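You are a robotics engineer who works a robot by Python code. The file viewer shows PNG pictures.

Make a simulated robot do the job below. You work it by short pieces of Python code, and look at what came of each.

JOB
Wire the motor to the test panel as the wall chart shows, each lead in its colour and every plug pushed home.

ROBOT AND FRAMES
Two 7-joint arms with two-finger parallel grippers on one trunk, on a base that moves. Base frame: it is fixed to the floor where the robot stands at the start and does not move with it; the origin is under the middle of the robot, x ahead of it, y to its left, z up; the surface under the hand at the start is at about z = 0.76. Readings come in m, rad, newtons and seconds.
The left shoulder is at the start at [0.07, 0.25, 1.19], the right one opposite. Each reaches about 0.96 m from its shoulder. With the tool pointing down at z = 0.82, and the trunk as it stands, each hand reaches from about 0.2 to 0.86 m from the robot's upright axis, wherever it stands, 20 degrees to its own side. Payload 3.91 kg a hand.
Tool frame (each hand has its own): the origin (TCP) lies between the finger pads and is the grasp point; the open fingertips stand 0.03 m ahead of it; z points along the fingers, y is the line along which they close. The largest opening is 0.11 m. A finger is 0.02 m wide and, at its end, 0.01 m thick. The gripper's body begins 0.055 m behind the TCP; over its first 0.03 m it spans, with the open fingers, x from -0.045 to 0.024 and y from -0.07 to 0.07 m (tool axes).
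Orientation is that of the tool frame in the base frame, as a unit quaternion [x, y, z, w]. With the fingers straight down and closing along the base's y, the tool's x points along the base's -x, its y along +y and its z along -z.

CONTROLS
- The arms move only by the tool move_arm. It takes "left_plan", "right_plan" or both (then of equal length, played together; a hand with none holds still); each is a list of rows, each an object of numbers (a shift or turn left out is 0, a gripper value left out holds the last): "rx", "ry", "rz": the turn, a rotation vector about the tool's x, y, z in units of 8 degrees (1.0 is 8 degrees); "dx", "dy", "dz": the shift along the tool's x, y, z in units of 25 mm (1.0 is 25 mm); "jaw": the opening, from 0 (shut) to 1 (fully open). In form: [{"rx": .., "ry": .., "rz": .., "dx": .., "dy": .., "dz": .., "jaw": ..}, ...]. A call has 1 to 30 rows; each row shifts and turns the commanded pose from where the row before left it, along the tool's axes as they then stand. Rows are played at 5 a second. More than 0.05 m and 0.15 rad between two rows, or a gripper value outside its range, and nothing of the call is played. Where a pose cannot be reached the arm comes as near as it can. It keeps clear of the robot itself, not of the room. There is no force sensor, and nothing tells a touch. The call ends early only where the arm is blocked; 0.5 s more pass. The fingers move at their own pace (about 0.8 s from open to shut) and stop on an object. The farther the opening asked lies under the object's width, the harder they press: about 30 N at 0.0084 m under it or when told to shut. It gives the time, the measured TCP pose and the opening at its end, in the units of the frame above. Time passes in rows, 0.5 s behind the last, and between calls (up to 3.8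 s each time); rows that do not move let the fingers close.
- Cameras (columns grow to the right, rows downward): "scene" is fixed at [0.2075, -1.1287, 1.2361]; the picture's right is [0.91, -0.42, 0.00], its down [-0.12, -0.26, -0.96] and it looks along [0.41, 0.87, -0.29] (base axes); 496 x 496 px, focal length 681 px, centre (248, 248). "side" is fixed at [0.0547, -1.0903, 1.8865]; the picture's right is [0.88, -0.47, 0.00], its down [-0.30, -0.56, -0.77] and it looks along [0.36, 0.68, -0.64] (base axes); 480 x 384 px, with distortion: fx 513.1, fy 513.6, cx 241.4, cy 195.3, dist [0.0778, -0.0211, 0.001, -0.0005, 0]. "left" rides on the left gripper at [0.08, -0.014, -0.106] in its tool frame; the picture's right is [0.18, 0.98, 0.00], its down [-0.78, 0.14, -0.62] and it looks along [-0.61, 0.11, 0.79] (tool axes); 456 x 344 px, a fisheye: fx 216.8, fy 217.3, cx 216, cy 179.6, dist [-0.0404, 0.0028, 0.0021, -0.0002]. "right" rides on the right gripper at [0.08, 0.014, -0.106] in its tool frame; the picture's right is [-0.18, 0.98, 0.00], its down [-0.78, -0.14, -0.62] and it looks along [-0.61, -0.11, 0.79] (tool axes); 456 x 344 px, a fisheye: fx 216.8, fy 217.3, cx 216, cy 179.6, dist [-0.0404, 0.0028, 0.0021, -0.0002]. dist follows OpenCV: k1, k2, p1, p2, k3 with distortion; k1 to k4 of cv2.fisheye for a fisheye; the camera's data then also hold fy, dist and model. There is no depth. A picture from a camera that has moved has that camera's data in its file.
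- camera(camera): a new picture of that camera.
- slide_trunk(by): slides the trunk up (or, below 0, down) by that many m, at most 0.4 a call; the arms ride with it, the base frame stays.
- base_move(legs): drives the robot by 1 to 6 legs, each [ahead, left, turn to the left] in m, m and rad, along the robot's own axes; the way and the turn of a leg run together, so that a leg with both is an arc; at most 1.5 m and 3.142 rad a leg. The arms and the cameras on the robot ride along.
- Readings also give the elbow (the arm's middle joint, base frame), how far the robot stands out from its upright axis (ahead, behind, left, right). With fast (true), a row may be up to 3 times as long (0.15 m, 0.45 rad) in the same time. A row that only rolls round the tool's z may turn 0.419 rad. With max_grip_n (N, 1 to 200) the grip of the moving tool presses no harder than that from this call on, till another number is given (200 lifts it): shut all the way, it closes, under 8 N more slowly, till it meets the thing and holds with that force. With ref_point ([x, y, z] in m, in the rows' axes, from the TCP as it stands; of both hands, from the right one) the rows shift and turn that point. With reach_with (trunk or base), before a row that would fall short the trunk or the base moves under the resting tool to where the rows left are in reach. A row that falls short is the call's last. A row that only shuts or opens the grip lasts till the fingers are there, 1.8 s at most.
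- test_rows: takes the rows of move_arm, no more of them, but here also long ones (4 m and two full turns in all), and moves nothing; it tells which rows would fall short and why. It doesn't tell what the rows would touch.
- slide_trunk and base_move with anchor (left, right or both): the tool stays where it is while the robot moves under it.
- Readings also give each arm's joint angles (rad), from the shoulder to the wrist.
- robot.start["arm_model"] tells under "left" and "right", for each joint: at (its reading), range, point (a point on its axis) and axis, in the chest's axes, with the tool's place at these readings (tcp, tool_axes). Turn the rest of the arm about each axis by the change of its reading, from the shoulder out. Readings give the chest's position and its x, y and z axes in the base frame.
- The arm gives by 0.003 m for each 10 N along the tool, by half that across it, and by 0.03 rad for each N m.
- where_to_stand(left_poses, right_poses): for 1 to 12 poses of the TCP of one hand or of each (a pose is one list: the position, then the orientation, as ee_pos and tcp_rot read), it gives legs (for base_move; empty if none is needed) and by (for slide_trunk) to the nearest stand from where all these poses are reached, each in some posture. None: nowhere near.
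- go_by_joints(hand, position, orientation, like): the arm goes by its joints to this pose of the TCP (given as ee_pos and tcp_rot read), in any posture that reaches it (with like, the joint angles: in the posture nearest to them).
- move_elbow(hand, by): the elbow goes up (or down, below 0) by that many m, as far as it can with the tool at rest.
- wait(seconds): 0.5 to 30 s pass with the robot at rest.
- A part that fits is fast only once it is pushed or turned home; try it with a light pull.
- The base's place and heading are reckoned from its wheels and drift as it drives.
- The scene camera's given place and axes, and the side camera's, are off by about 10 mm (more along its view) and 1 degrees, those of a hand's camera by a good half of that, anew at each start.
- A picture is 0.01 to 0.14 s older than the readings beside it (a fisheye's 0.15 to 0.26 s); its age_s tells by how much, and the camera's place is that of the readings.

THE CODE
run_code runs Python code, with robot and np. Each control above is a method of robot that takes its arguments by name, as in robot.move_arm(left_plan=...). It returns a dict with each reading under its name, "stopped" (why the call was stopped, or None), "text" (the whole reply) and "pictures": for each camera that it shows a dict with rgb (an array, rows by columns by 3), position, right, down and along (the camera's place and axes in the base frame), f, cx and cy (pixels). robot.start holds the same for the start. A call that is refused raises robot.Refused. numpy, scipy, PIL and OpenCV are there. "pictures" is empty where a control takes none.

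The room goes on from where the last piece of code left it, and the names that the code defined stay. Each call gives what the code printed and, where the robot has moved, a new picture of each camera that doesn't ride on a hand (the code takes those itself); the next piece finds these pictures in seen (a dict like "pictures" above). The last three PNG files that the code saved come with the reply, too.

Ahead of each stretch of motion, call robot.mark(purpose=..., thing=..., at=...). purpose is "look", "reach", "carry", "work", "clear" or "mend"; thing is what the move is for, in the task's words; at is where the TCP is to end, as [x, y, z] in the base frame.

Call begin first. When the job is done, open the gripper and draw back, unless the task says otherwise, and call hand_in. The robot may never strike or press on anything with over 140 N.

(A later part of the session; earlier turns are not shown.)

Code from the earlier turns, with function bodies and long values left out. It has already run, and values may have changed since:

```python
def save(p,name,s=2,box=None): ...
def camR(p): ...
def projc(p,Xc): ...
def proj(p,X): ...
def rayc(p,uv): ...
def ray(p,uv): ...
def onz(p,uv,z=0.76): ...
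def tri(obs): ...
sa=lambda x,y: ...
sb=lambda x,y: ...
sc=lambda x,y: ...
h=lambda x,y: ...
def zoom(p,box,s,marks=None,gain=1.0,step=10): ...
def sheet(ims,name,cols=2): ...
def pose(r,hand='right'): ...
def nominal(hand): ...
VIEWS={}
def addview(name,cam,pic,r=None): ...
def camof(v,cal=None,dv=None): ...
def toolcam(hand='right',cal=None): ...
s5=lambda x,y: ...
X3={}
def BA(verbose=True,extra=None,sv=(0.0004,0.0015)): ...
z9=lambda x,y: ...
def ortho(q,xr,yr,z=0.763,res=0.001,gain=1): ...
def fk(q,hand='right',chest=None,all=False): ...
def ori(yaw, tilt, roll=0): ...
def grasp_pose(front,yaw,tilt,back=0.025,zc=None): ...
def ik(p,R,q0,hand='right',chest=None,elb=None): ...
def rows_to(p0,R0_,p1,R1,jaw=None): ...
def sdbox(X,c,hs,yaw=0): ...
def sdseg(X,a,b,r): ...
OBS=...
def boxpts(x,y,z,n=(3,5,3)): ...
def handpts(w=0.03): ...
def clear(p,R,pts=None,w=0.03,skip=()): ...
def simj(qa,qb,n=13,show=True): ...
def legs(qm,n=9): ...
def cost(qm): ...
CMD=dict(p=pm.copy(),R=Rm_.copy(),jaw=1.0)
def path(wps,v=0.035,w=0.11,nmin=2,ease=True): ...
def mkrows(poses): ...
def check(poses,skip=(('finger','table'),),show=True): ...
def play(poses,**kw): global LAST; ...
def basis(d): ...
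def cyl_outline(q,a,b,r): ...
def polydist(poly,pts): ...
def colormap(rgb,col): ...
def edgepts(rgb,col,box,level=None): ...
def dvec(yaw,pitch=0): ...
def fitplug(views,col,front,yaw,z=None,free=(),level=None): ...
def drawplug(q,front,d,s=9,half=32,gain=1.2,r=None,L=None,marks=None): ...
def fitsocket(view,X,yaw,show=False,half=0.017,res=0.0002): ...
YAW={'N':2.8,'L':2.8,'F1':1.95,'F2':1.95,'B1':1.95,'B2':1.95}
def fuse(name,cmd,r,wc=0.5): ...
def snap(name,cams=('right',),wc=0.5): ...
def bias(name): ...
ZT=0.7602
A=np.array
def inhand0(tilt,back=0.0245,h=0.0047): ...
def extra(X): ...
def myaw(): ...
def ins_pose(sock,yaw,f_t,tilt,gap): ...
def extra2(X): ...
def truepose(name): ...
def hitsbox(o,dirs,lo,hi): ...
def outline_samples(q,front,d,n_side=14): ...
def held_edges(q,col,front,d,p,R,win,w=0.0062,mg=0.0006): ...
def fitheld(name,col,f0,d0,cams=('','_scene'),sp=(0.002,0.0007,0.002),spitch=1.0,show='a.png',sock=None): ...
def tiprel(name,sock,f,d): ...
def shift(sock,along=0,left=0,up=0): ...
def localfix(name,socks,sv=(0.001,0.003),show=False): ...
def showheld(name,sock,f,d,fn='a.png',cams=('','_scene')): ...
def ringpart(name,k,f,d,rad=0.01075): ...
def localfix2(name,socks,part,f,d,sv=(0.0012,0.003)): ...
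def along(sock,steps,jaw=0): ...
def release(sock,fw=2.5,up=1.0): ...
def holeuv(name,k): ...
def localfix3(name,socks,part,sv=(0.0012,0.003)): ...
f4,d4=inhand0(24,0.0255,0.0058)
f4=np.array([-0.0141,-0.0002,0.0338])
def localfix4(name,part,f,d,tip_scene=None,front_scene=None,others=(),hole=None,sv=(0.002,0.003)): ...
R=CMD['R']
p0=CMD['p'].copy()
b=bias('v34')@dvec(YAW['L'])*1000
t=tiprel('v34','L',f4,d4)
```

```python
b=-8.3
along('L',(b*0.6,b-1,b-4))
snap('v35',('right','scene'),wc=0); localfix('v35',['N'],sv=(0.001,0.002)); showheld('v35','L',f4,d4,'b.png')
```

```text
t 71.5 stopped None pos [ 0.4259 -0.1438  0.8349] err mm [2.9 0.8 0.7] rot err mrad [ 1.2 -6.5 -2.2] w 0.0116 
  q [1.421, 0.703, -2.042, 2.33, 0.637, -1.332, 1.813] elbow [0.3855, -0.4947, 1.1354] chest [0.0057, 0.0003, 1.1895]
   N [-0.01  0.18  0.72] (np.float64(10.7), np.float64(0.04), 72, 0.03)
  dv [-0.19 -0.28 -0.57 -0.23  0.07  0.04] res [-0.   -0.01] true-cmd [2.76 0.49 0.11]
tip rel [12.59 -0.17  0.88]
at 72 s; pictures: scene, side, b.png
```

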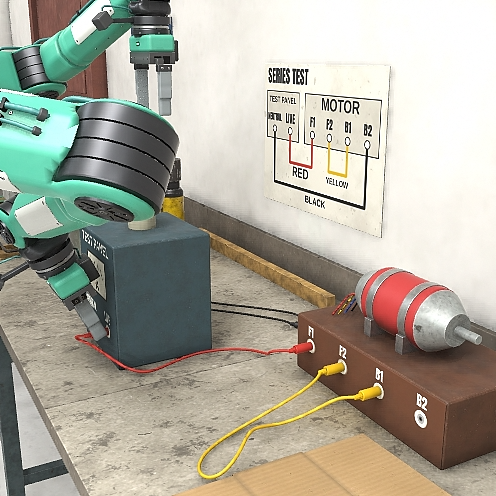

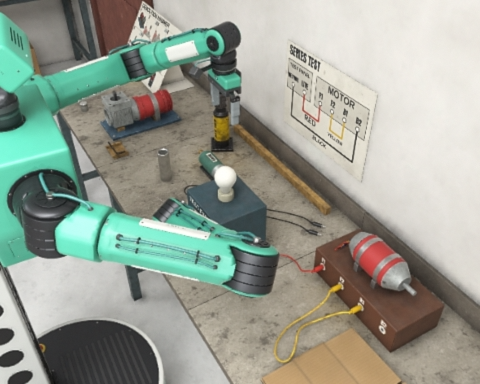

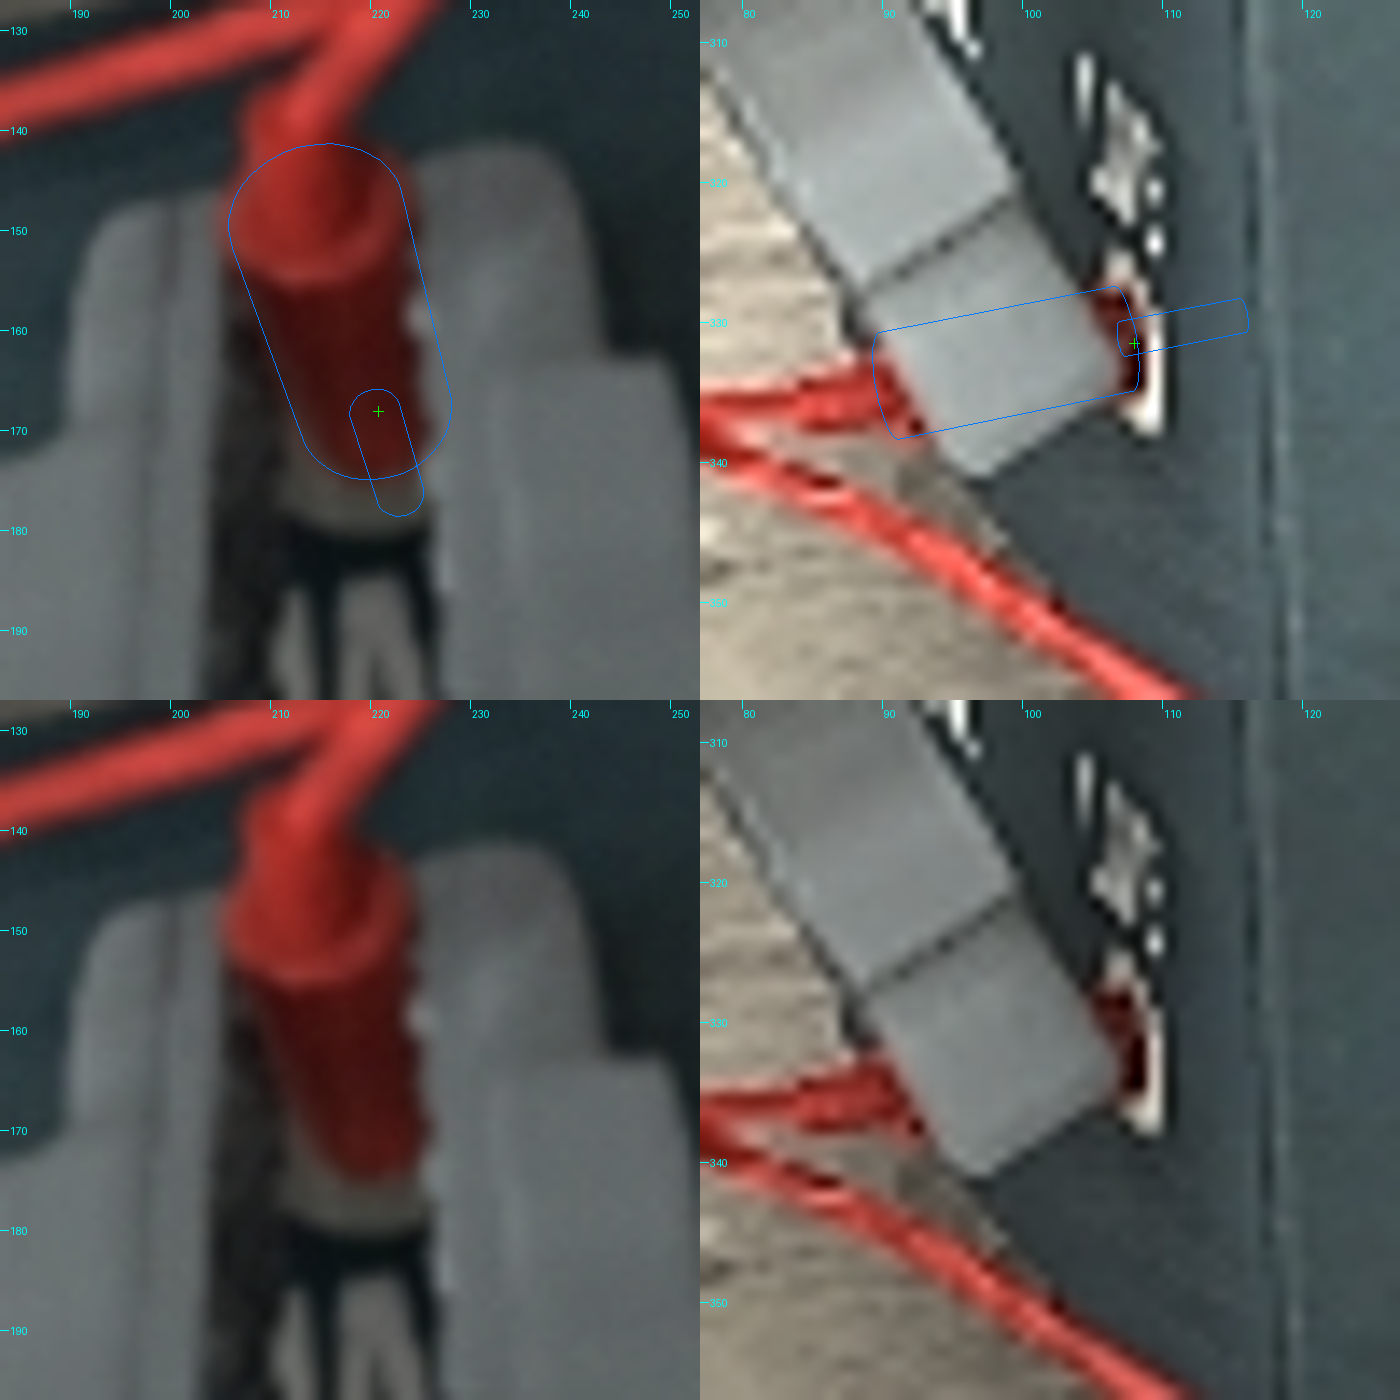

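```python
p0=CMD['p'].copy(); R=CMD['R']
rel=[(p0+shift('L',2.5),R,0.27),(p0+shift('L',2.5),R,0.27),(p0+shift('L',-2,0,9),R,0.27),(p0+shift('L',-9,0,25),R,0.27),(p0+shift('L',-17,0,45),R,0.27)]
robot.mark(purpose='clear',thing='red plug in socket LIVE',at=[float(v) for v in rel[-1][0]])
play(rel); snap('v36',('right','scene','side')); localfix('v36',['N'])
sheet([drawplug(camof('v36_scene'),X3['L'],dvec(YAW['L']),half=20,s=14,gain=1),drawplug(camof('v36'),X3['L'],dvec(YAW['L']),half=35,s=8,gain=1.5)],'b.png')
xk1=fitplug(['v27','v23'],'k',(0.802,-0.183),-49); xk2=fitplug(['v27','v23'],'k',(0.833,-0.159),-49)
sheet([drawplug(camof(v),x[:3],dvec(x[3]),half=25,s=10) for x in(xk1,xk2) for v in('v27','v23')],'a.png')
```

```text
t 73.1 stopped None pos [ 0.403  -0.1443  0.8793] err mm [-3.   1.   0.1] rot err mrad [-0.9  1.7 -2.6] w 0.0298 
  q [1.487, 0.719, -1.998, 2.438, 0.733, -1.41, 1.831] elbow [0.3809, -0.5021, 1.1564] chest [0.0048, -0.0007, 1.1903]
   N [ 0.04 -0.98  0.1 ] (np.float64(10.61), np.float64(0.03), 72, 0.04)
  dv [-0.28  0.76  0.1   0.57  0.14  0.54] res [ 0.01 -0.  ] true-cmd [-1.77  1.28  0.14]
plug [  0.8004  -0.1841   0.7662 -54.7601   0.006    0.0268   0.    ] rms 0.47 128
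plug [  0.8281  -0.162    0.7662 -54.8589   0.006    0.0268   0.    ] rms 0.43 153
at 73 s; pictures: scene, side, b.png, a.png
```

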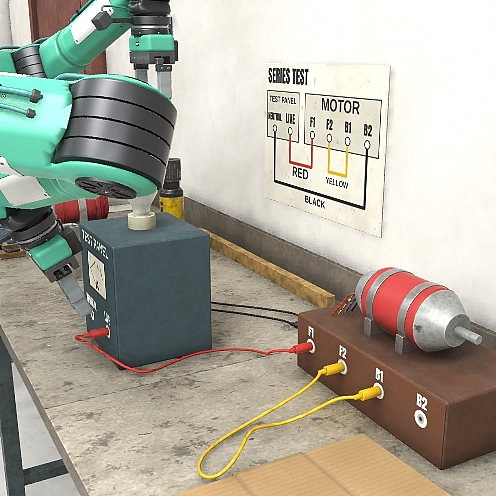

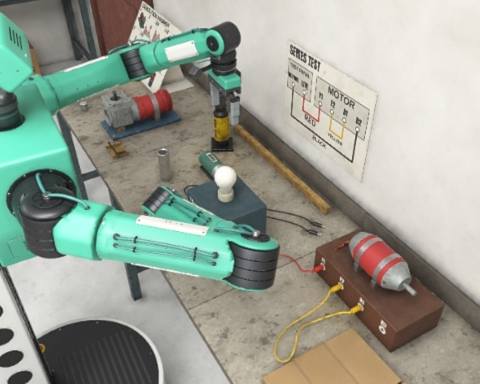

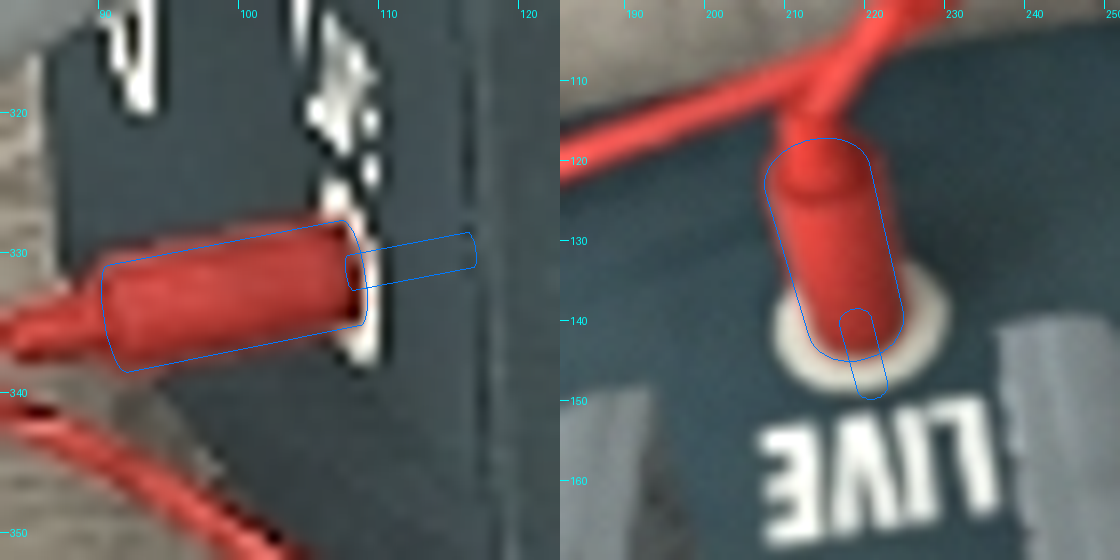

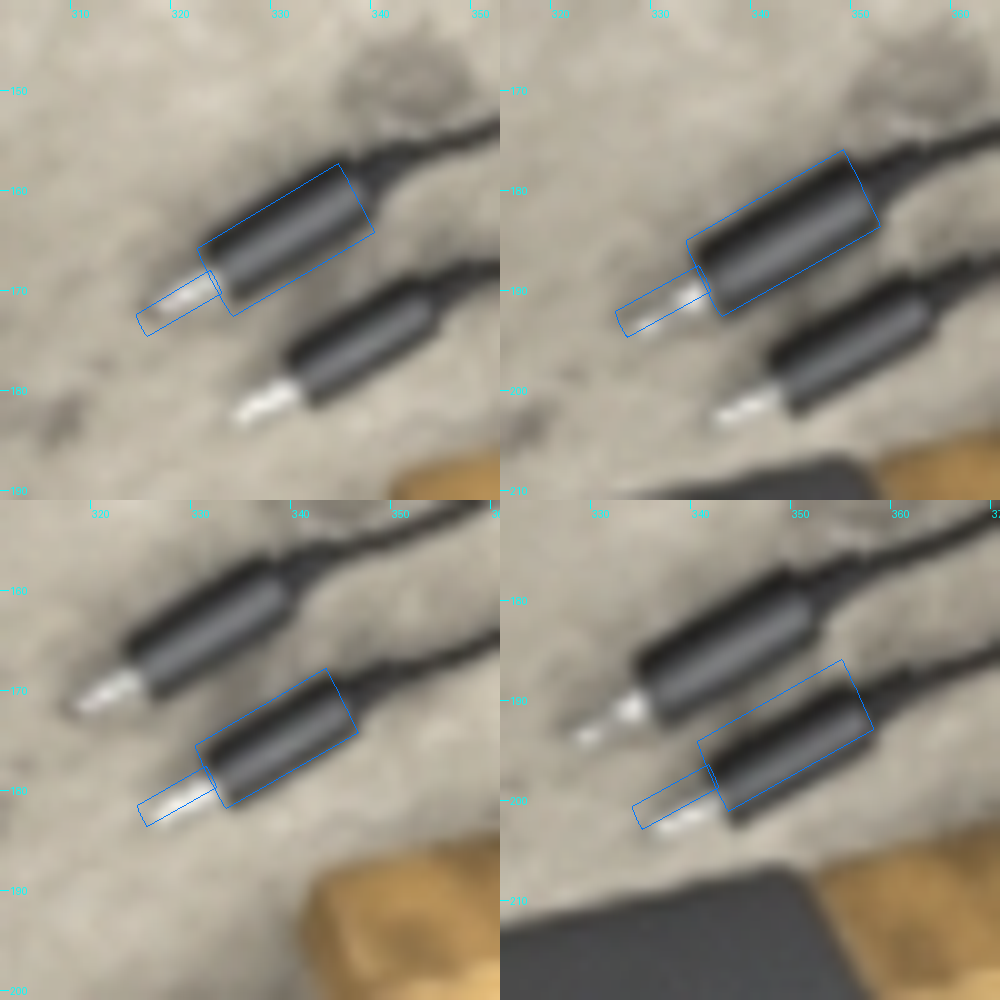

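```python
OBS['lath']=lambda X:sdseg(X,(0.89,-0.11,0.775),(0.87,0.5,0.775),0.022)
pg,Rg=grasp_pose((0.8004,-0.184),-52,24,back=0.025,zc=ZT+0.0002)
ps=path([(A([0.40,-0.22,0.888]),ori(2,16),0.27),(A([0.45,-0.30,0.90]),ori(0,14),0.27),(A([0.58,-0.31,0.925]),ori(-5,16),0.27),(A([0.71,-0.235,0.94]),ori(-25,20),0.27),(pg+[-0.004,0,0.09],ori(-48,24),0.27),(pg+[0,0,0.022],Rg,0.27)],v=0.036,w=0.125); check(ps+[(pg,Rg,0.27)])
print(robot.test_rows(right_plan=mkrows(ps+[(pg,Rg,0.27)]))['text'])
```

```text
[ 0.403 -0.162  0.881] [ 1.5   0.78 -2.01  2.45  0.76 -1.37  1.78] 0.0 elb [ 0.37 -0.52  1.16] [(0.031, 'block', 'panel'), (0.031, 'finger', 'panel')]
[ 0.4   -0.196  0.885] [ 1.54  0.9  -2.02  2.46  0.85 -1.31  1.67] 0.0 elb [ 0.34 -0.55  1.17] [(0.031, 'block', 'panel'), (0.037, 'finger', 'panel')]
[ 0.401 -0.229  0.889] [ 1.58  1.01 -2.03  2.45  0.93 -1.26  1.54] 0.0 elb [ 0.3  -0.58  1.18] [(0.03, 'block', 'panel'), (0.041, 'finger', 'panel')]
[ 0.415 -0.266  0.893] [ 1.62  1.13 -2.04  2.41  0.99 -1.22  1.4 ] 0.0 elb [ 0.26 -0.6   1.19] [(0.035, 'body', 'panel'), (0.049, 'block', 'panel')]
[ 0.439 -0.294  0.898] [ 1.65  1.18 -2.03  2.34  1.07 -1.19  1.27] 0.0 elb [ 0.24 -0.61  1.19] [(0.038, 'body', 'panel'), (0.077, 'block', 'panel')]
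[ 0.464 -0.303  0.903] [ 1.67  1.17 -2.02  2.27  1.12 -1.18  1.22] 0.0 elb [ 0.25 -0.61  1.2 ] [(0.045, 'body', 'panel'), (0.086, 'block', 'panel')]
[ 0.497 -0.306  0.91 ] [ 1.69  1.13 -2.    2.19  1.17 -1.17  1.19] 0.0 elb [ 0.26 -0.61  1.2 ] [(0.048, 'body', 'panel'), (0.092, 'block', 'panel')]
[ 0.534 -0.309  0.917] [ 1.69  1.08 -1.97  2.09  1.22 -1.17  1.15] 0.0 elb [ 0.28 -0.6   1.21] [(0.052, 'body', 'panel'), (0.086, 'cam', 'panel')]
[ 0.57  -0.31   0.924] [ 1.7   1.03 -1.96  1.98  1.26 -1.16  1.12] 0.0 elb [ 0.3  -0.58  1.21] [(0.055, 'body', 'panel'), (0.081, 'cam', 'panel')]
[ 0.602 -0.307  0.928] [ 1.69  0.96 -1.94  1.89  1.28 -1.16  1.15] 0.0 elb [ 0.32 -0.57  1.21] [(0.052, 'body', 'panel'), (0.069, 'cam', 'panel')]
[ 0.634 -0.292  0.933] [ 1.69  0.88 -1.92  1.8   1.28 -1.18  1.23] 0.0 elb [ 0.34 -0.55  1.21] [(0.041, 'body', 'panel'), (0.05, 'cam', 'panel')]
[ 0.665 -0.271  0.937] [ 1.68  0.78 -1.91  1.7   1.29 -1.2   1.3 ] 0.0 elb [ 0.37 -0.52  1.21] [(0.031, 'cam', 'panel'), (0.042, 'body', 'panel')]
[ 0.693 -0.249  0.939] [ 1.67  0.69 -1.9   1.6   1.3  -1.22  1.38] 0.0 elb [ 0.39 -0.49  1.21] [(0.029, 'cam', 'panel'), (0.035, 'cam', 'bulb')]
[ 0.719 -0.227  0.939] [ 1.66  0.59 -1.89  1.49  1.3  -1.25  1.46] 0.0 elb [ 0.42 -0.46  1.21] [(0.026, 'cam', 'panel'), (0.035, 'cam', 'bulb')]
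[ 0.745 -0.2    0.927] [ 1.62  0.47 -1.89  1.35  1.29 -1.28  1.56] 0.0 elb [ 0.44 -0.42  1.2 ] [(0.017, 'cam', 'panel'), (0.046, 'cam', 'bulb')]
[ 0.767 -0.174  0.907] [ 1.58  0.35 -1.89  1.2   1.28 -1.29  1.66] 0.0 elb [ 0.46 -0.37  1.19] [(0.04, 'cam', 'panel'), (0.067, 'body', 'panel')]
[ 0.779 -0.162  0.883] [ 1.53  0.27 -1.9   1.08  1.27 -1.3   1.75] 0.0 elb [ 0.46 -0.34  1.17] [(0.056, 'cam', 'panel'), (0.069, 'body', 'panel')]
[ 0.782 -0.162  0.853] [ 1.49  0.24 -1.91  1.01  1.26 -1.28  1.77] 0.0 elb [ 0.47 -0.33  1.15] [(0.062, 'cam', 'panel'), (0.066, 'fore', 'bulb')]
[ 0.783 -0.162  0.826] [ 1.45  0.21 -1.92  0.95  1.25 -1.25  1.78] 0.0 elb [ 0.47 -0.32  1.13] [(0.048, 'fore', 'panel'), (0.058, 'fore', 'bulb')]
[ 0.783 -0.162  0.814] [ 1.43  0.2  -1.92  0.92  1.25 -1.24  1.79] 0.0 elb [ 0.46 -0.31  1.13] [(0.039, 'fore', 'panel'), (0.055, 'fore', 'bulb')]
[ 0.783 -0.162  0.792] [ 1.39  0.18 -1.93  0.88  1.24 -1.21  1.78] 0.0 elb [ 0.46 -0.31  1.11] [(0.021, 'fore', 'panel'), (0.051, 'fore', 'bulb')]
21 rows; worst (0.017, 'cam', 'panel')
every row is in reach
at 73 s; pictures: scene, side
```

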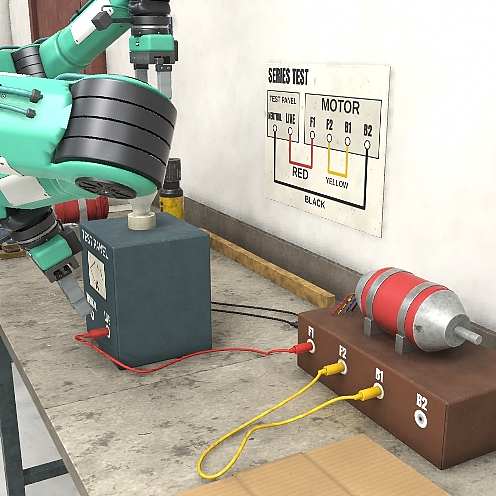

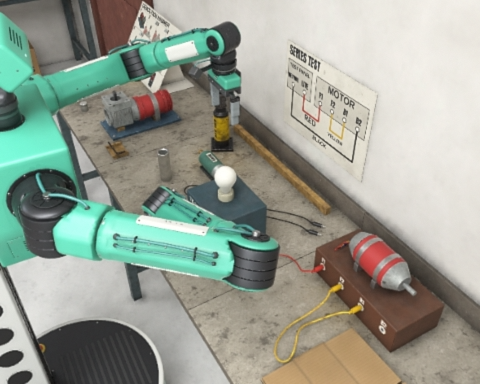

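```python
robot.mark(purpose='reach',thing='black lead, first plug',at=[float(v) for v in pg])
ps=path([(A([0.40,-0.22,0.888]),ori(2,16),0.27),(A([0.45,-0.30,0.90]),ori(0,14),0.27),(A([0.58,-0.315,0.925]),ori(-5,16),0.27),(A([0.725,-0.245,0.945]),ori(-22,20),0.27),(pg+[-0.002,-0.006,0.10],ori(-46,24),0.27),(pg+[0,0,0.035],Rg,0.27)],v=0.036,w=0.125); check(ps,show=False)
play(ps); snap('v37',('right','scene','side'))
x=fitplug(['v37'],'k',(0.8004,-0.184),-52); xb=fitplug(['v37'],'k',(0.831,-0.159),-52)
sheet([drawplug(camof('v37'),x[:3],dvec(x[3]),half=45,s=7),zoom(VIEWS['v37']['pic'],(0,0,456,344),2,step=50)],'a.png')
check(path([(pg,Rg,0.27)],v=0.015))
zoom(VIEWS['v37_scene']['pic'],(100,120,360,350),4).save('b.png')
```

```text
21 rows; worst (0.027, 'cam', 'panel')
t 78.5 stopped None pos [ 0.7806 -0.1623  0.826 ] err mm [-2.5 -0.4 -0.9] rot err mrad [0.9 1.9 2. ] w 0.0298 
  q [1.475, 0.222, -1.958, 0.976, 1.285, -1.243, 1.805] elbow [0.4602, -0.3212, 1.1442] chest [0.0054, 0.0005, 1.187]
plug [  0.8011  -0.1809   0.7662 -52.4457   0.006    0.0268   0.    ] rms 0.2 129
plug [  0.832   -0.1565   0.7662 -52.8961   0.006    0.0268   0.    ] rms 0.34 169
[ 0.783 -0.162  0.822] [ 1.46  0.2  -1.96  0.94  1.28 -1.23  1.8 ] 0.0 elb [ 0.47 -0.31  1.14] [(0.047, 'fore', 'panel'), (0.057, 'fore', 'bulb')]
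[ 0.783 -0.162  0.812] [ 1.44  0.19 -1.96  0.92  1.28 -1.22  1.79] 0.0 elb [ 0.47 -0.31  1.13] [(0.039, 'fore', 'panel'), (0.055, 'fore', 'bulb')]
[ 0.783 -0.162  0.802] [ 1.42  0.19 -1.97  0.9   1.28 -1.21  1.79] 0.0 elb [ 0.47 -0.31  1.12] [(0.031, 'fore', 'panel'), (0.052, 'fore', 'bulb')]
[ 0.783 -0.162  0.795] [ 1.41  0.18 -1.97  0.89  1.27 -1.2   1.79] 0.0 elb [ 0.47 -0.3   1.12] [(0.026, 'fore', 'panel'), (0.051, 'fore', 'bulb')]
[ 0.783 -0.162  0.792] [ 1.41  0.18 -1.97  0.88  1.27 -1.19  1.79] 0.0 elb [ 0.46 -0.3   1.12] [(0.023, 'fore', 'panel'), (0.05, 'fore', 'bulb')]
5 rows; worst (0.023, 'fore', 'panel')
at 78 s; pictures: scene, side, a.png, b.png
```

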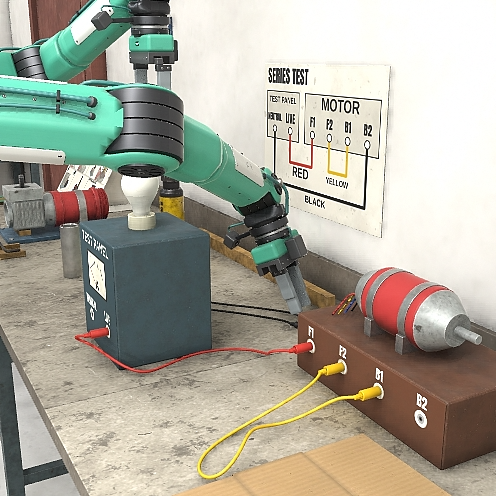

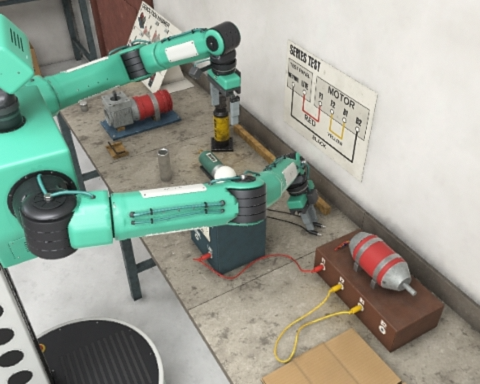

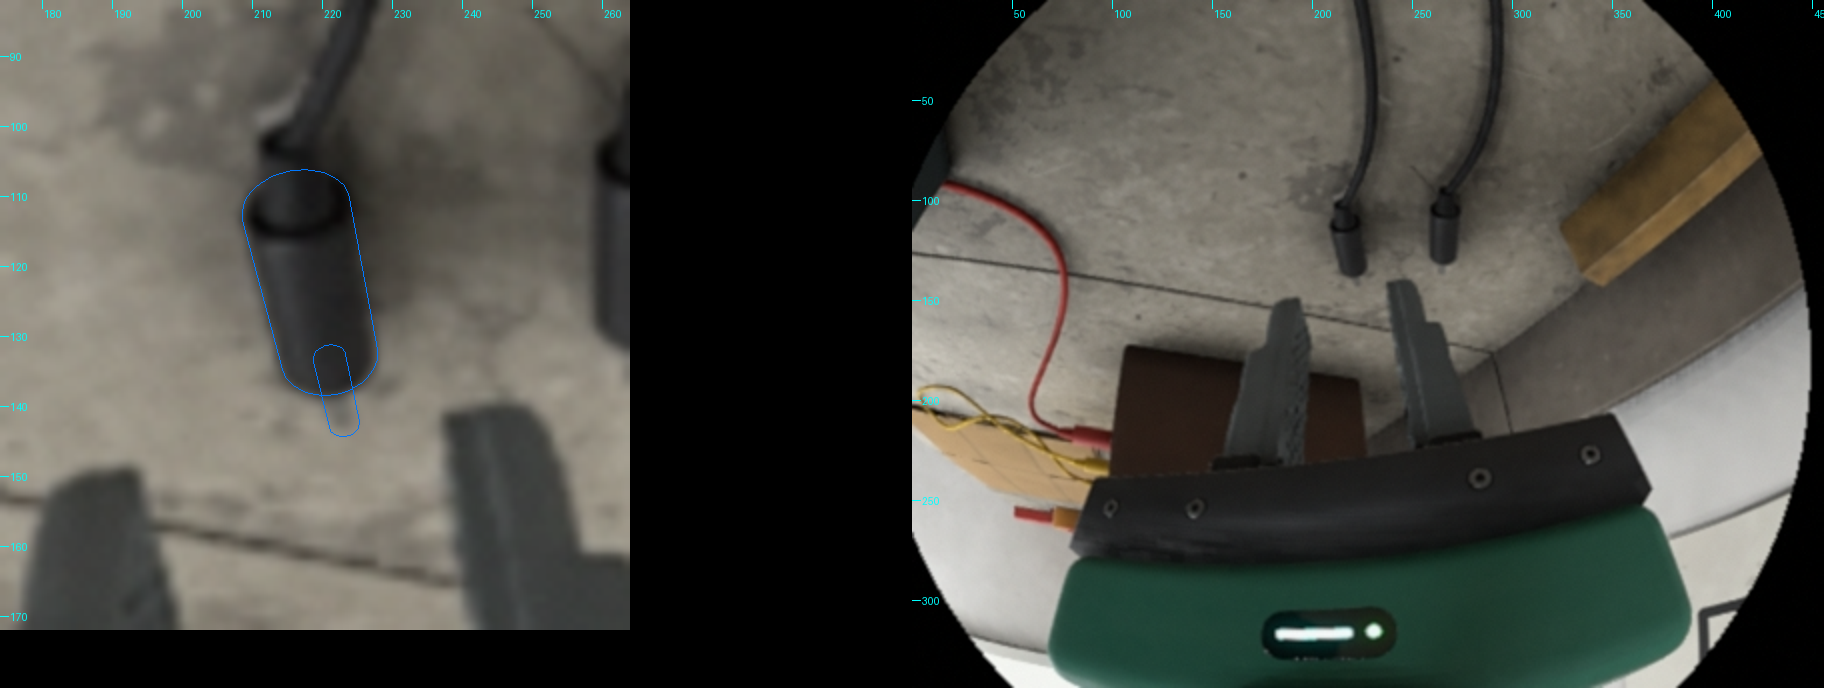

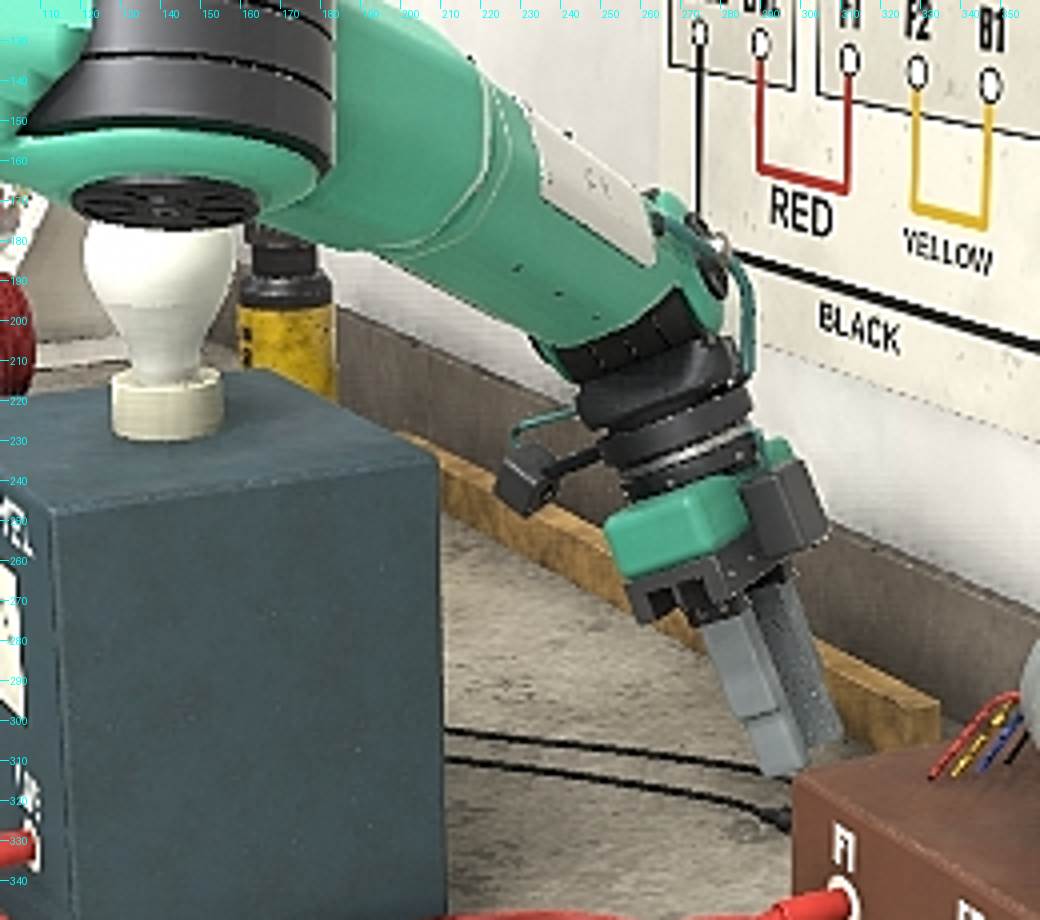

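```python
pg,Rg=grasp_pose((0.8019,-0.182),-52.5,24,back=0.0245,zc=ZT-0.0001); pg=pg-bias('v37')*[1,1,0]; print(pg)
play(path([(pg,Rg,0.23)],v=0.014)+[(pg,Rg,0.0)]); snap('v38',('right','scene','side'),wc=0)
p,R=truepose('v38')
sheet([drawplug(camof('v38'),p+R@f4,R@d4,half=35,s=10,gain=2),zoom(VIEWS['v38']['pic'],(183,127,253,197),10,gain=2)],'a.png')
```

```text
[ 0.7864 -0.1599  0.7916]
t 80.3 stopped None pos [ 0.7834 -0.1594  0.7913] err mm [-3.   0.5 -0.3] rot err mrad [ 2.5  4.  -3.1] w 0.0115 
  q [1.408, 0.176, -1.951, 0.873, 1.264, -1.21, 1.789] elbow [0.4609, -0.3015, 1.1177] chest [0.0053, 0.0006, 1.187]
at 80 s; pictures: scene, side, a.png
```

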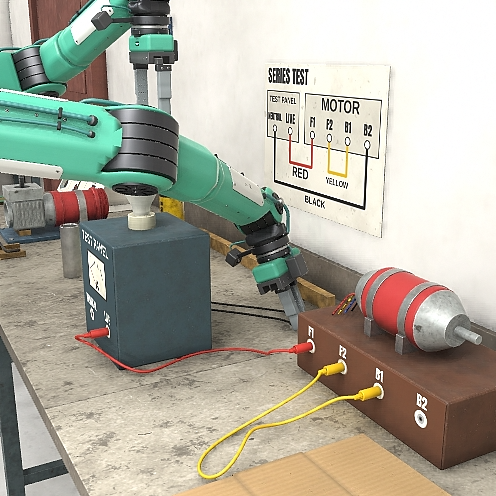

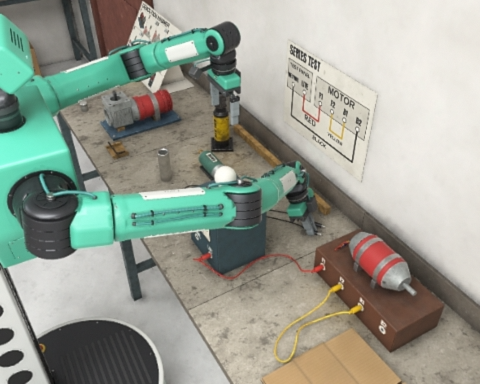

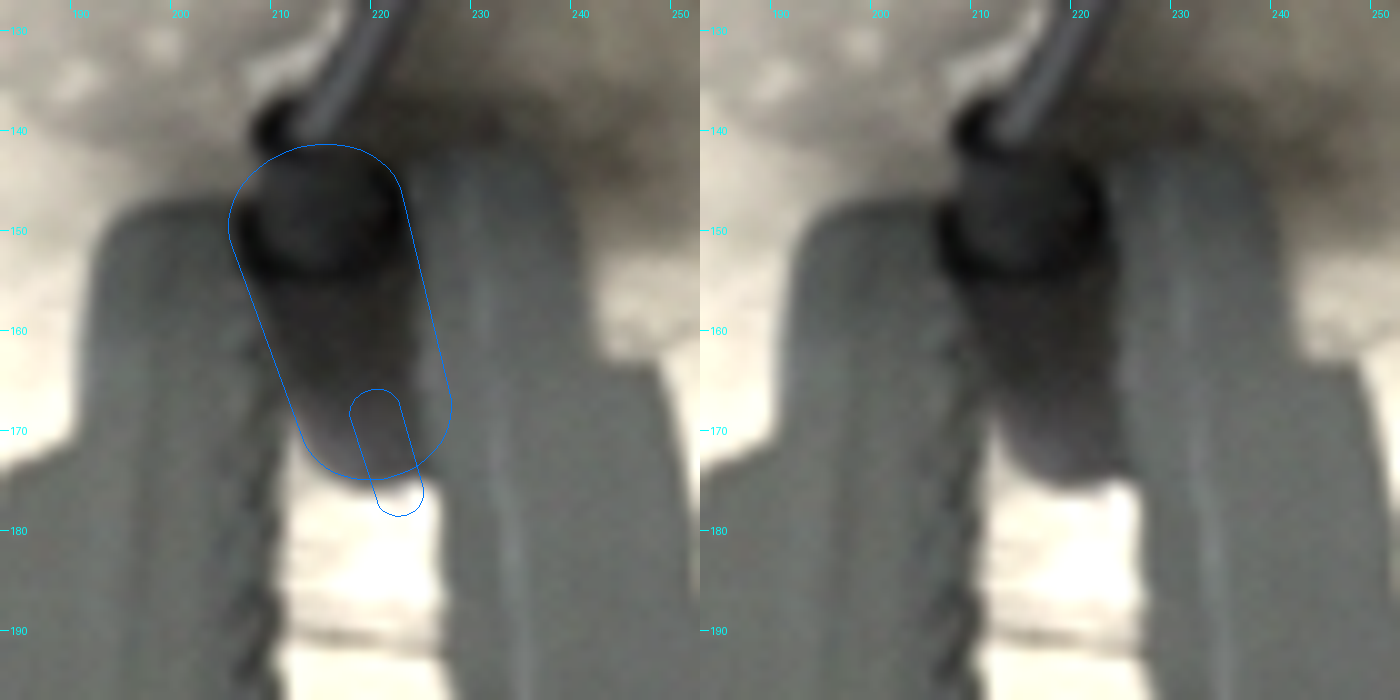

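```python
f5=f4+np.array([-0.0005,0.0002,0])
pF,RF=ins_pose(X3['N'],YAW['N'],f5,24,0.0)
robot.mark(purpose='carry',thing='black lead, first plug, to socket NEUTRAL',at=[float(v) for v in pF])
ps=path([(CMD['p']+[0,-0.008,0.09],ori(-47,24),0),(A([0.73,-0.25,0.94]),ori(-22,20),0),(A([0.58,-0.325,0.92]),ori(-5,16),0),(A([0.45,-0.33,0.90]),ori(0,14),0),(A([0.398,-0.26,0.888]),ori(2,14),0)],v=0.03,w=0.125); check(ps,show=False)
print(robot.test_rows(right_plan=mkrows(ps))['text'])
play(ps); snap('v39',('right','scene','side')); save(VIEWS['v39']['pic'],'r.png',2); zoom(VIEWS['v39_scene']['pic'],(0,240,330,430),4).save('a.png')
save(robot.camera(camera='left')['pictures']['left'],'l.png',2)
```

```text
22 rows; worst (0.024, 'cam', 'panel')
every row is in reach
t 85.2 stopped None pos [ 0.3973 -0.2614  0.8901] err mm [-0.7 -1.4  2.1] rot err mrad [-1.9 -0.4 -2.9] w 0.0115 
  q [1.623, 1.124, -2.061, 2.452, 0.977, -1.234, 1.421] elbow [0.2605, -0.6009, 1.1913] chest [0.0042, -0.001, 1.189]
at 88 s; pictures: scene, side, r.png, a.png, l.png
```

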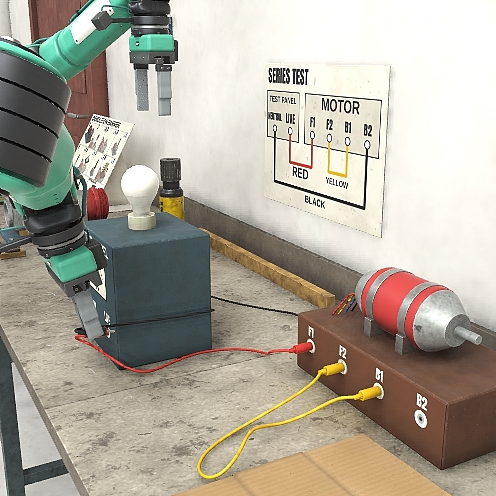

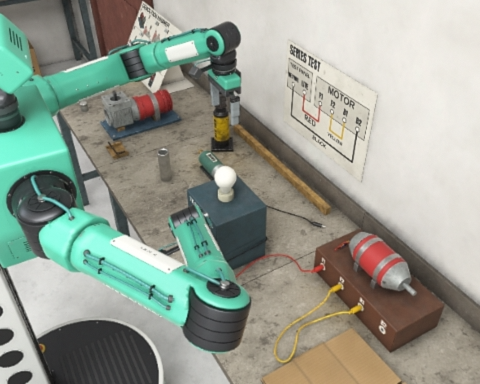

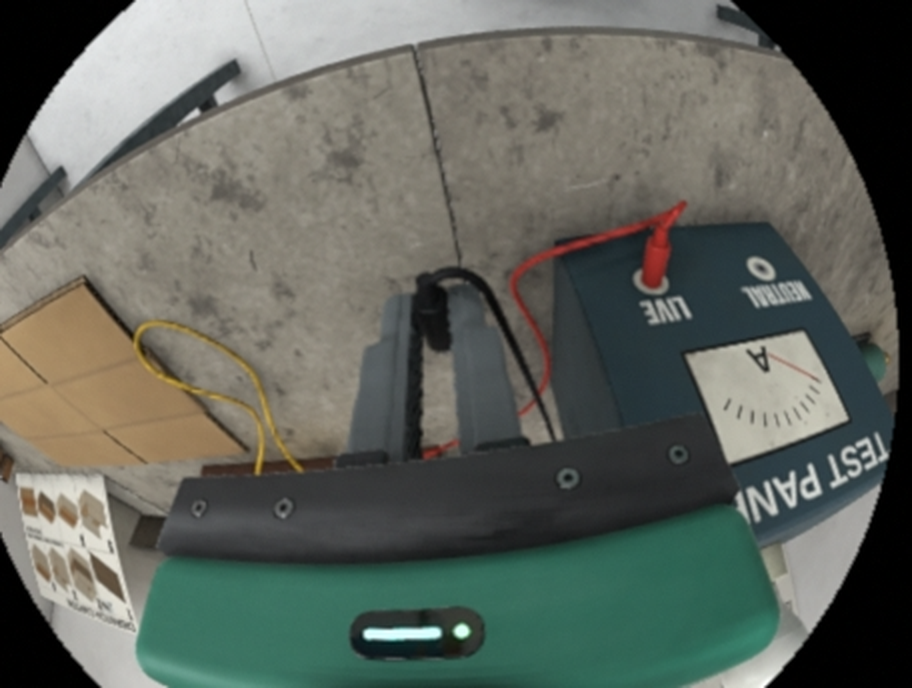

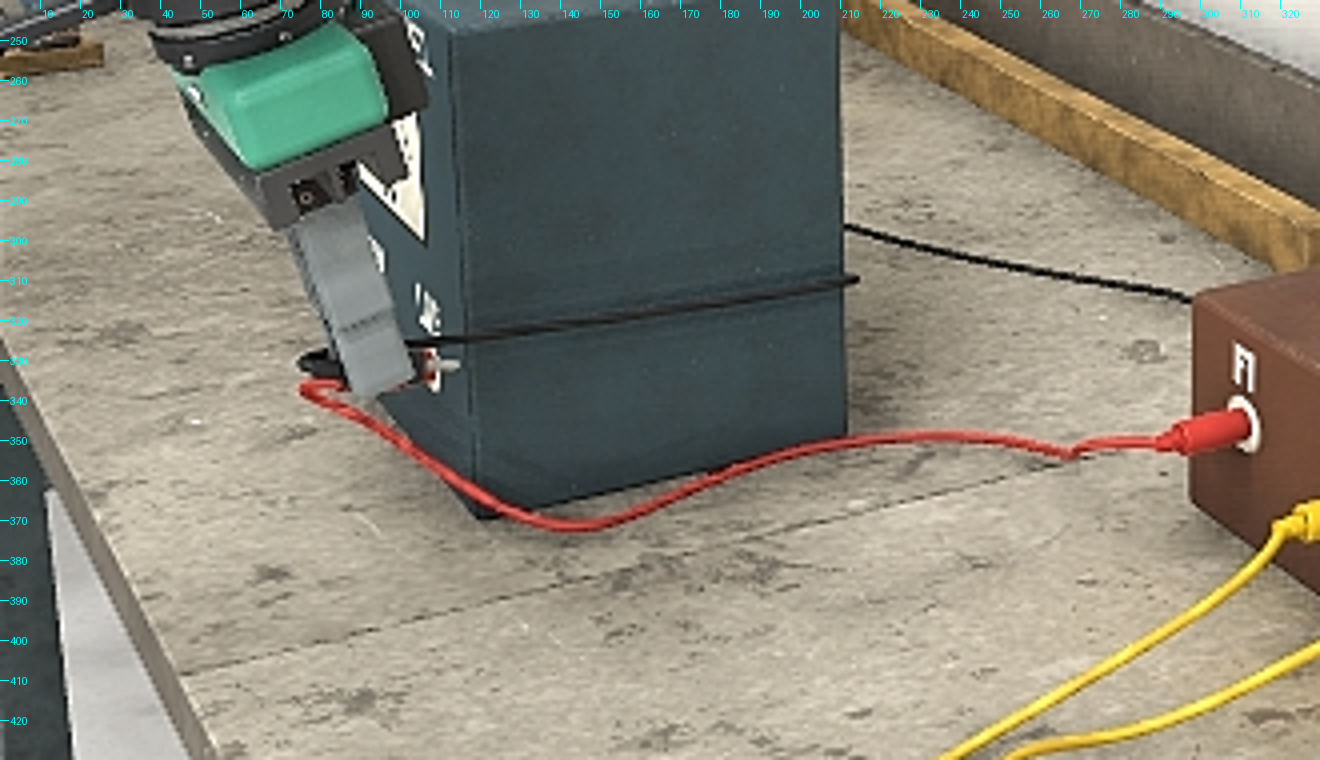

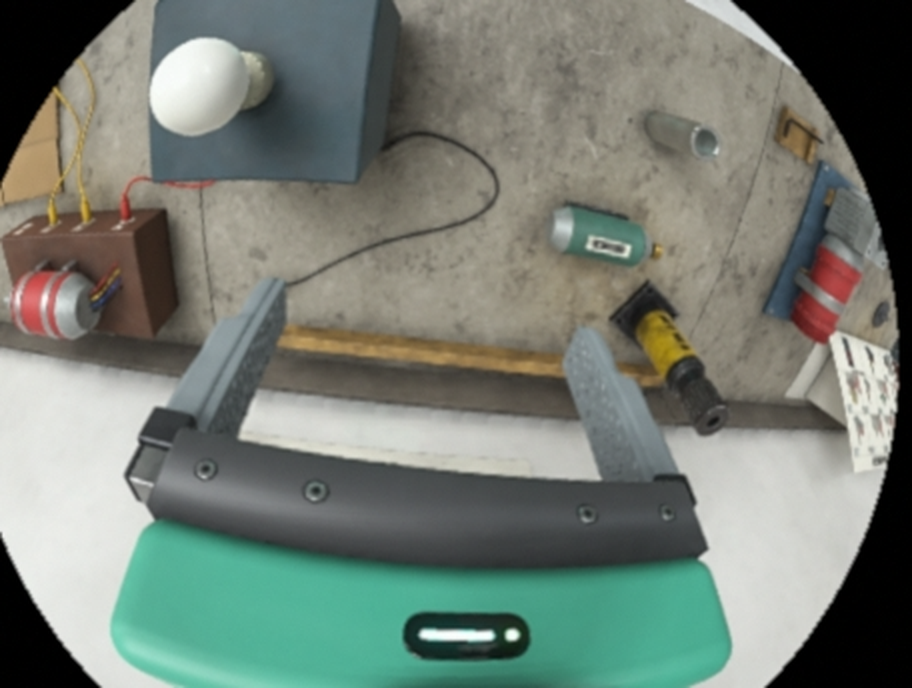

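```python
ps=path([(A([0.41,-0.38,0.895]),ori(-15,14),0),(A([0.43,-0.505,0.90]),ori(-25,14),0)],v=0.03); check(ps,show=False)
play(ps); snap('v40',('right','scene','side')); save(VIEWS['v40']['pic'],'r.png',2)
save(robot.camera(camera='left')['pictures']['left'],'l.png',2)
```

```text
11 rows; worst (0.05, 'body', 'panel')
t 95.5 stopped None pos [ 0.4294 -0.5085  0.8997] err mm [-0.6 -3.5 -0.3] rot err mrad [1.  1.8 1.6] w 0.0115 
  q [1.642, 1.63, -1.939, 2.14, 1.189, -1.189, 1.033] elbow [0.0637, -0.6487, 1.1813] chest [0.0042, -0.0016, 1.1888]
at 95 s; pictures: scene, side, r.png, l.png
```

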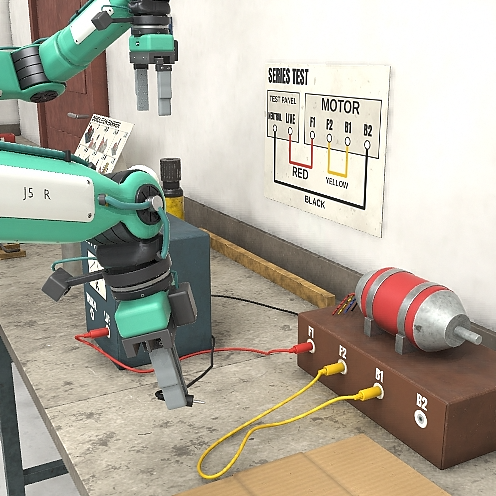

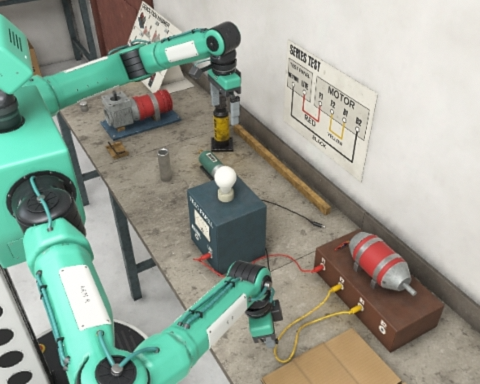

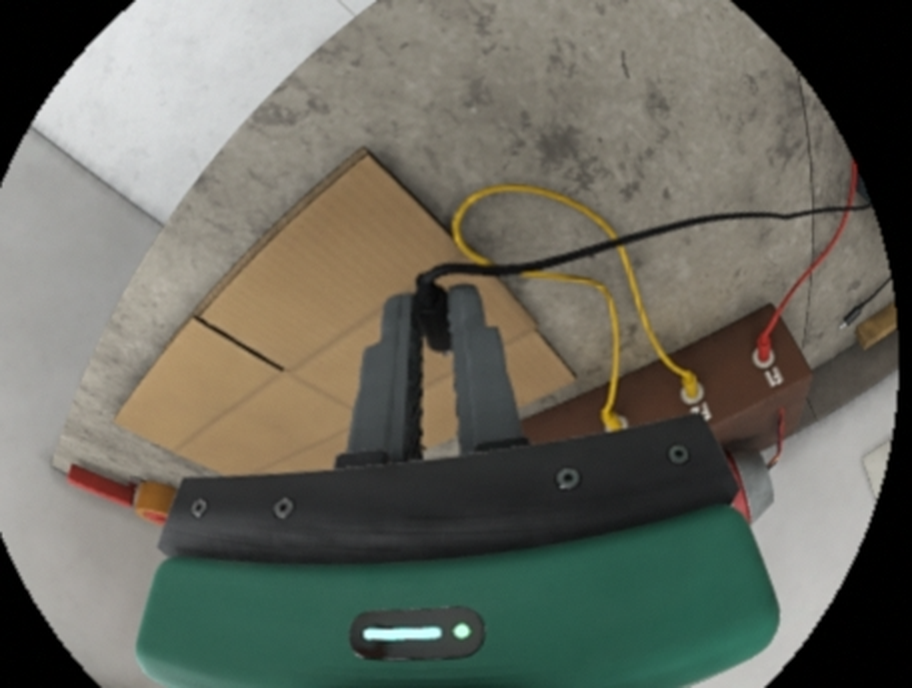

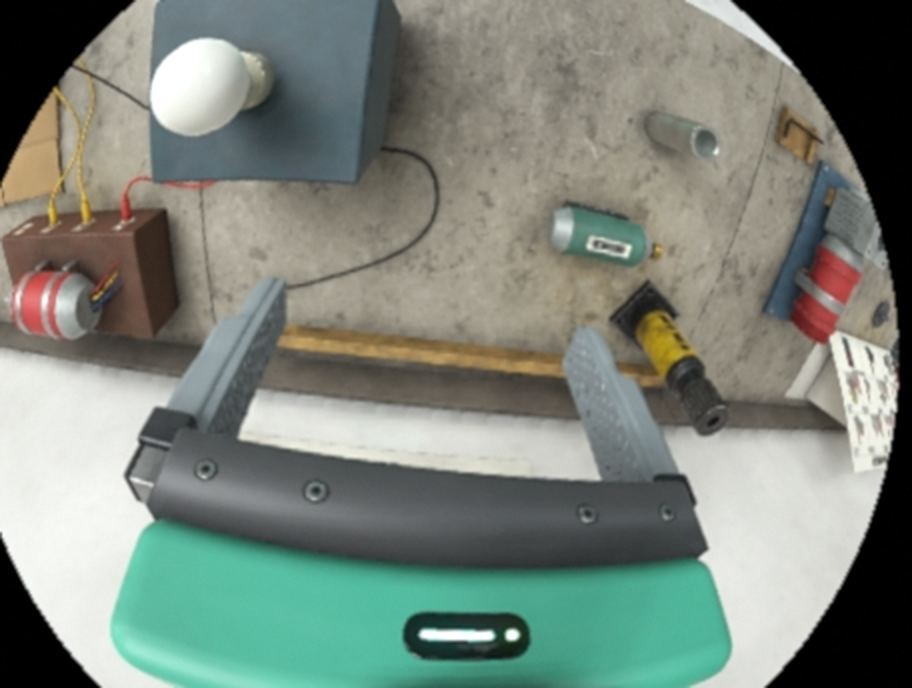

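```python
ps=path([(A([0.405,-0.37,0.895]),ori(-10,14),0),(A([0.394,-0.25,0.89]),ori(2,14),0),(A([0.392,-0.13,0.885]),ori(2.6,19),0)],v=0.03); check(ps,show=False)
print(robot.test_rows(right_plan=mkrows(ps))['text'])
play(ps); snap('v41',('right','scene','side')); save(VIEWS['v41']['pic'],'r.png',2); zoom(VIEWS['v41_scene']['pic'],(0,240,330,430),4).save('a.png')
```

```text
15 rows; worst (0.035, 'block', 'panel')
every row is in reach
t 98.9 stopped None pos [ 0.3912 -0.1306  0.887 ] err mm [-0.8 -0.6  2. ] rot err mrad [ 0.7 10.2 -2.6] w 0.0115 
  q [1.538, 0.668, -1.977, 2.435, 0.897, -1.396, 1.843] elbow [0.3963, -0.482, 1.1671] chest [0.0046, -0.0017, 1.186]
at 101 s; pictures: scene, side, r.png, a.png
```

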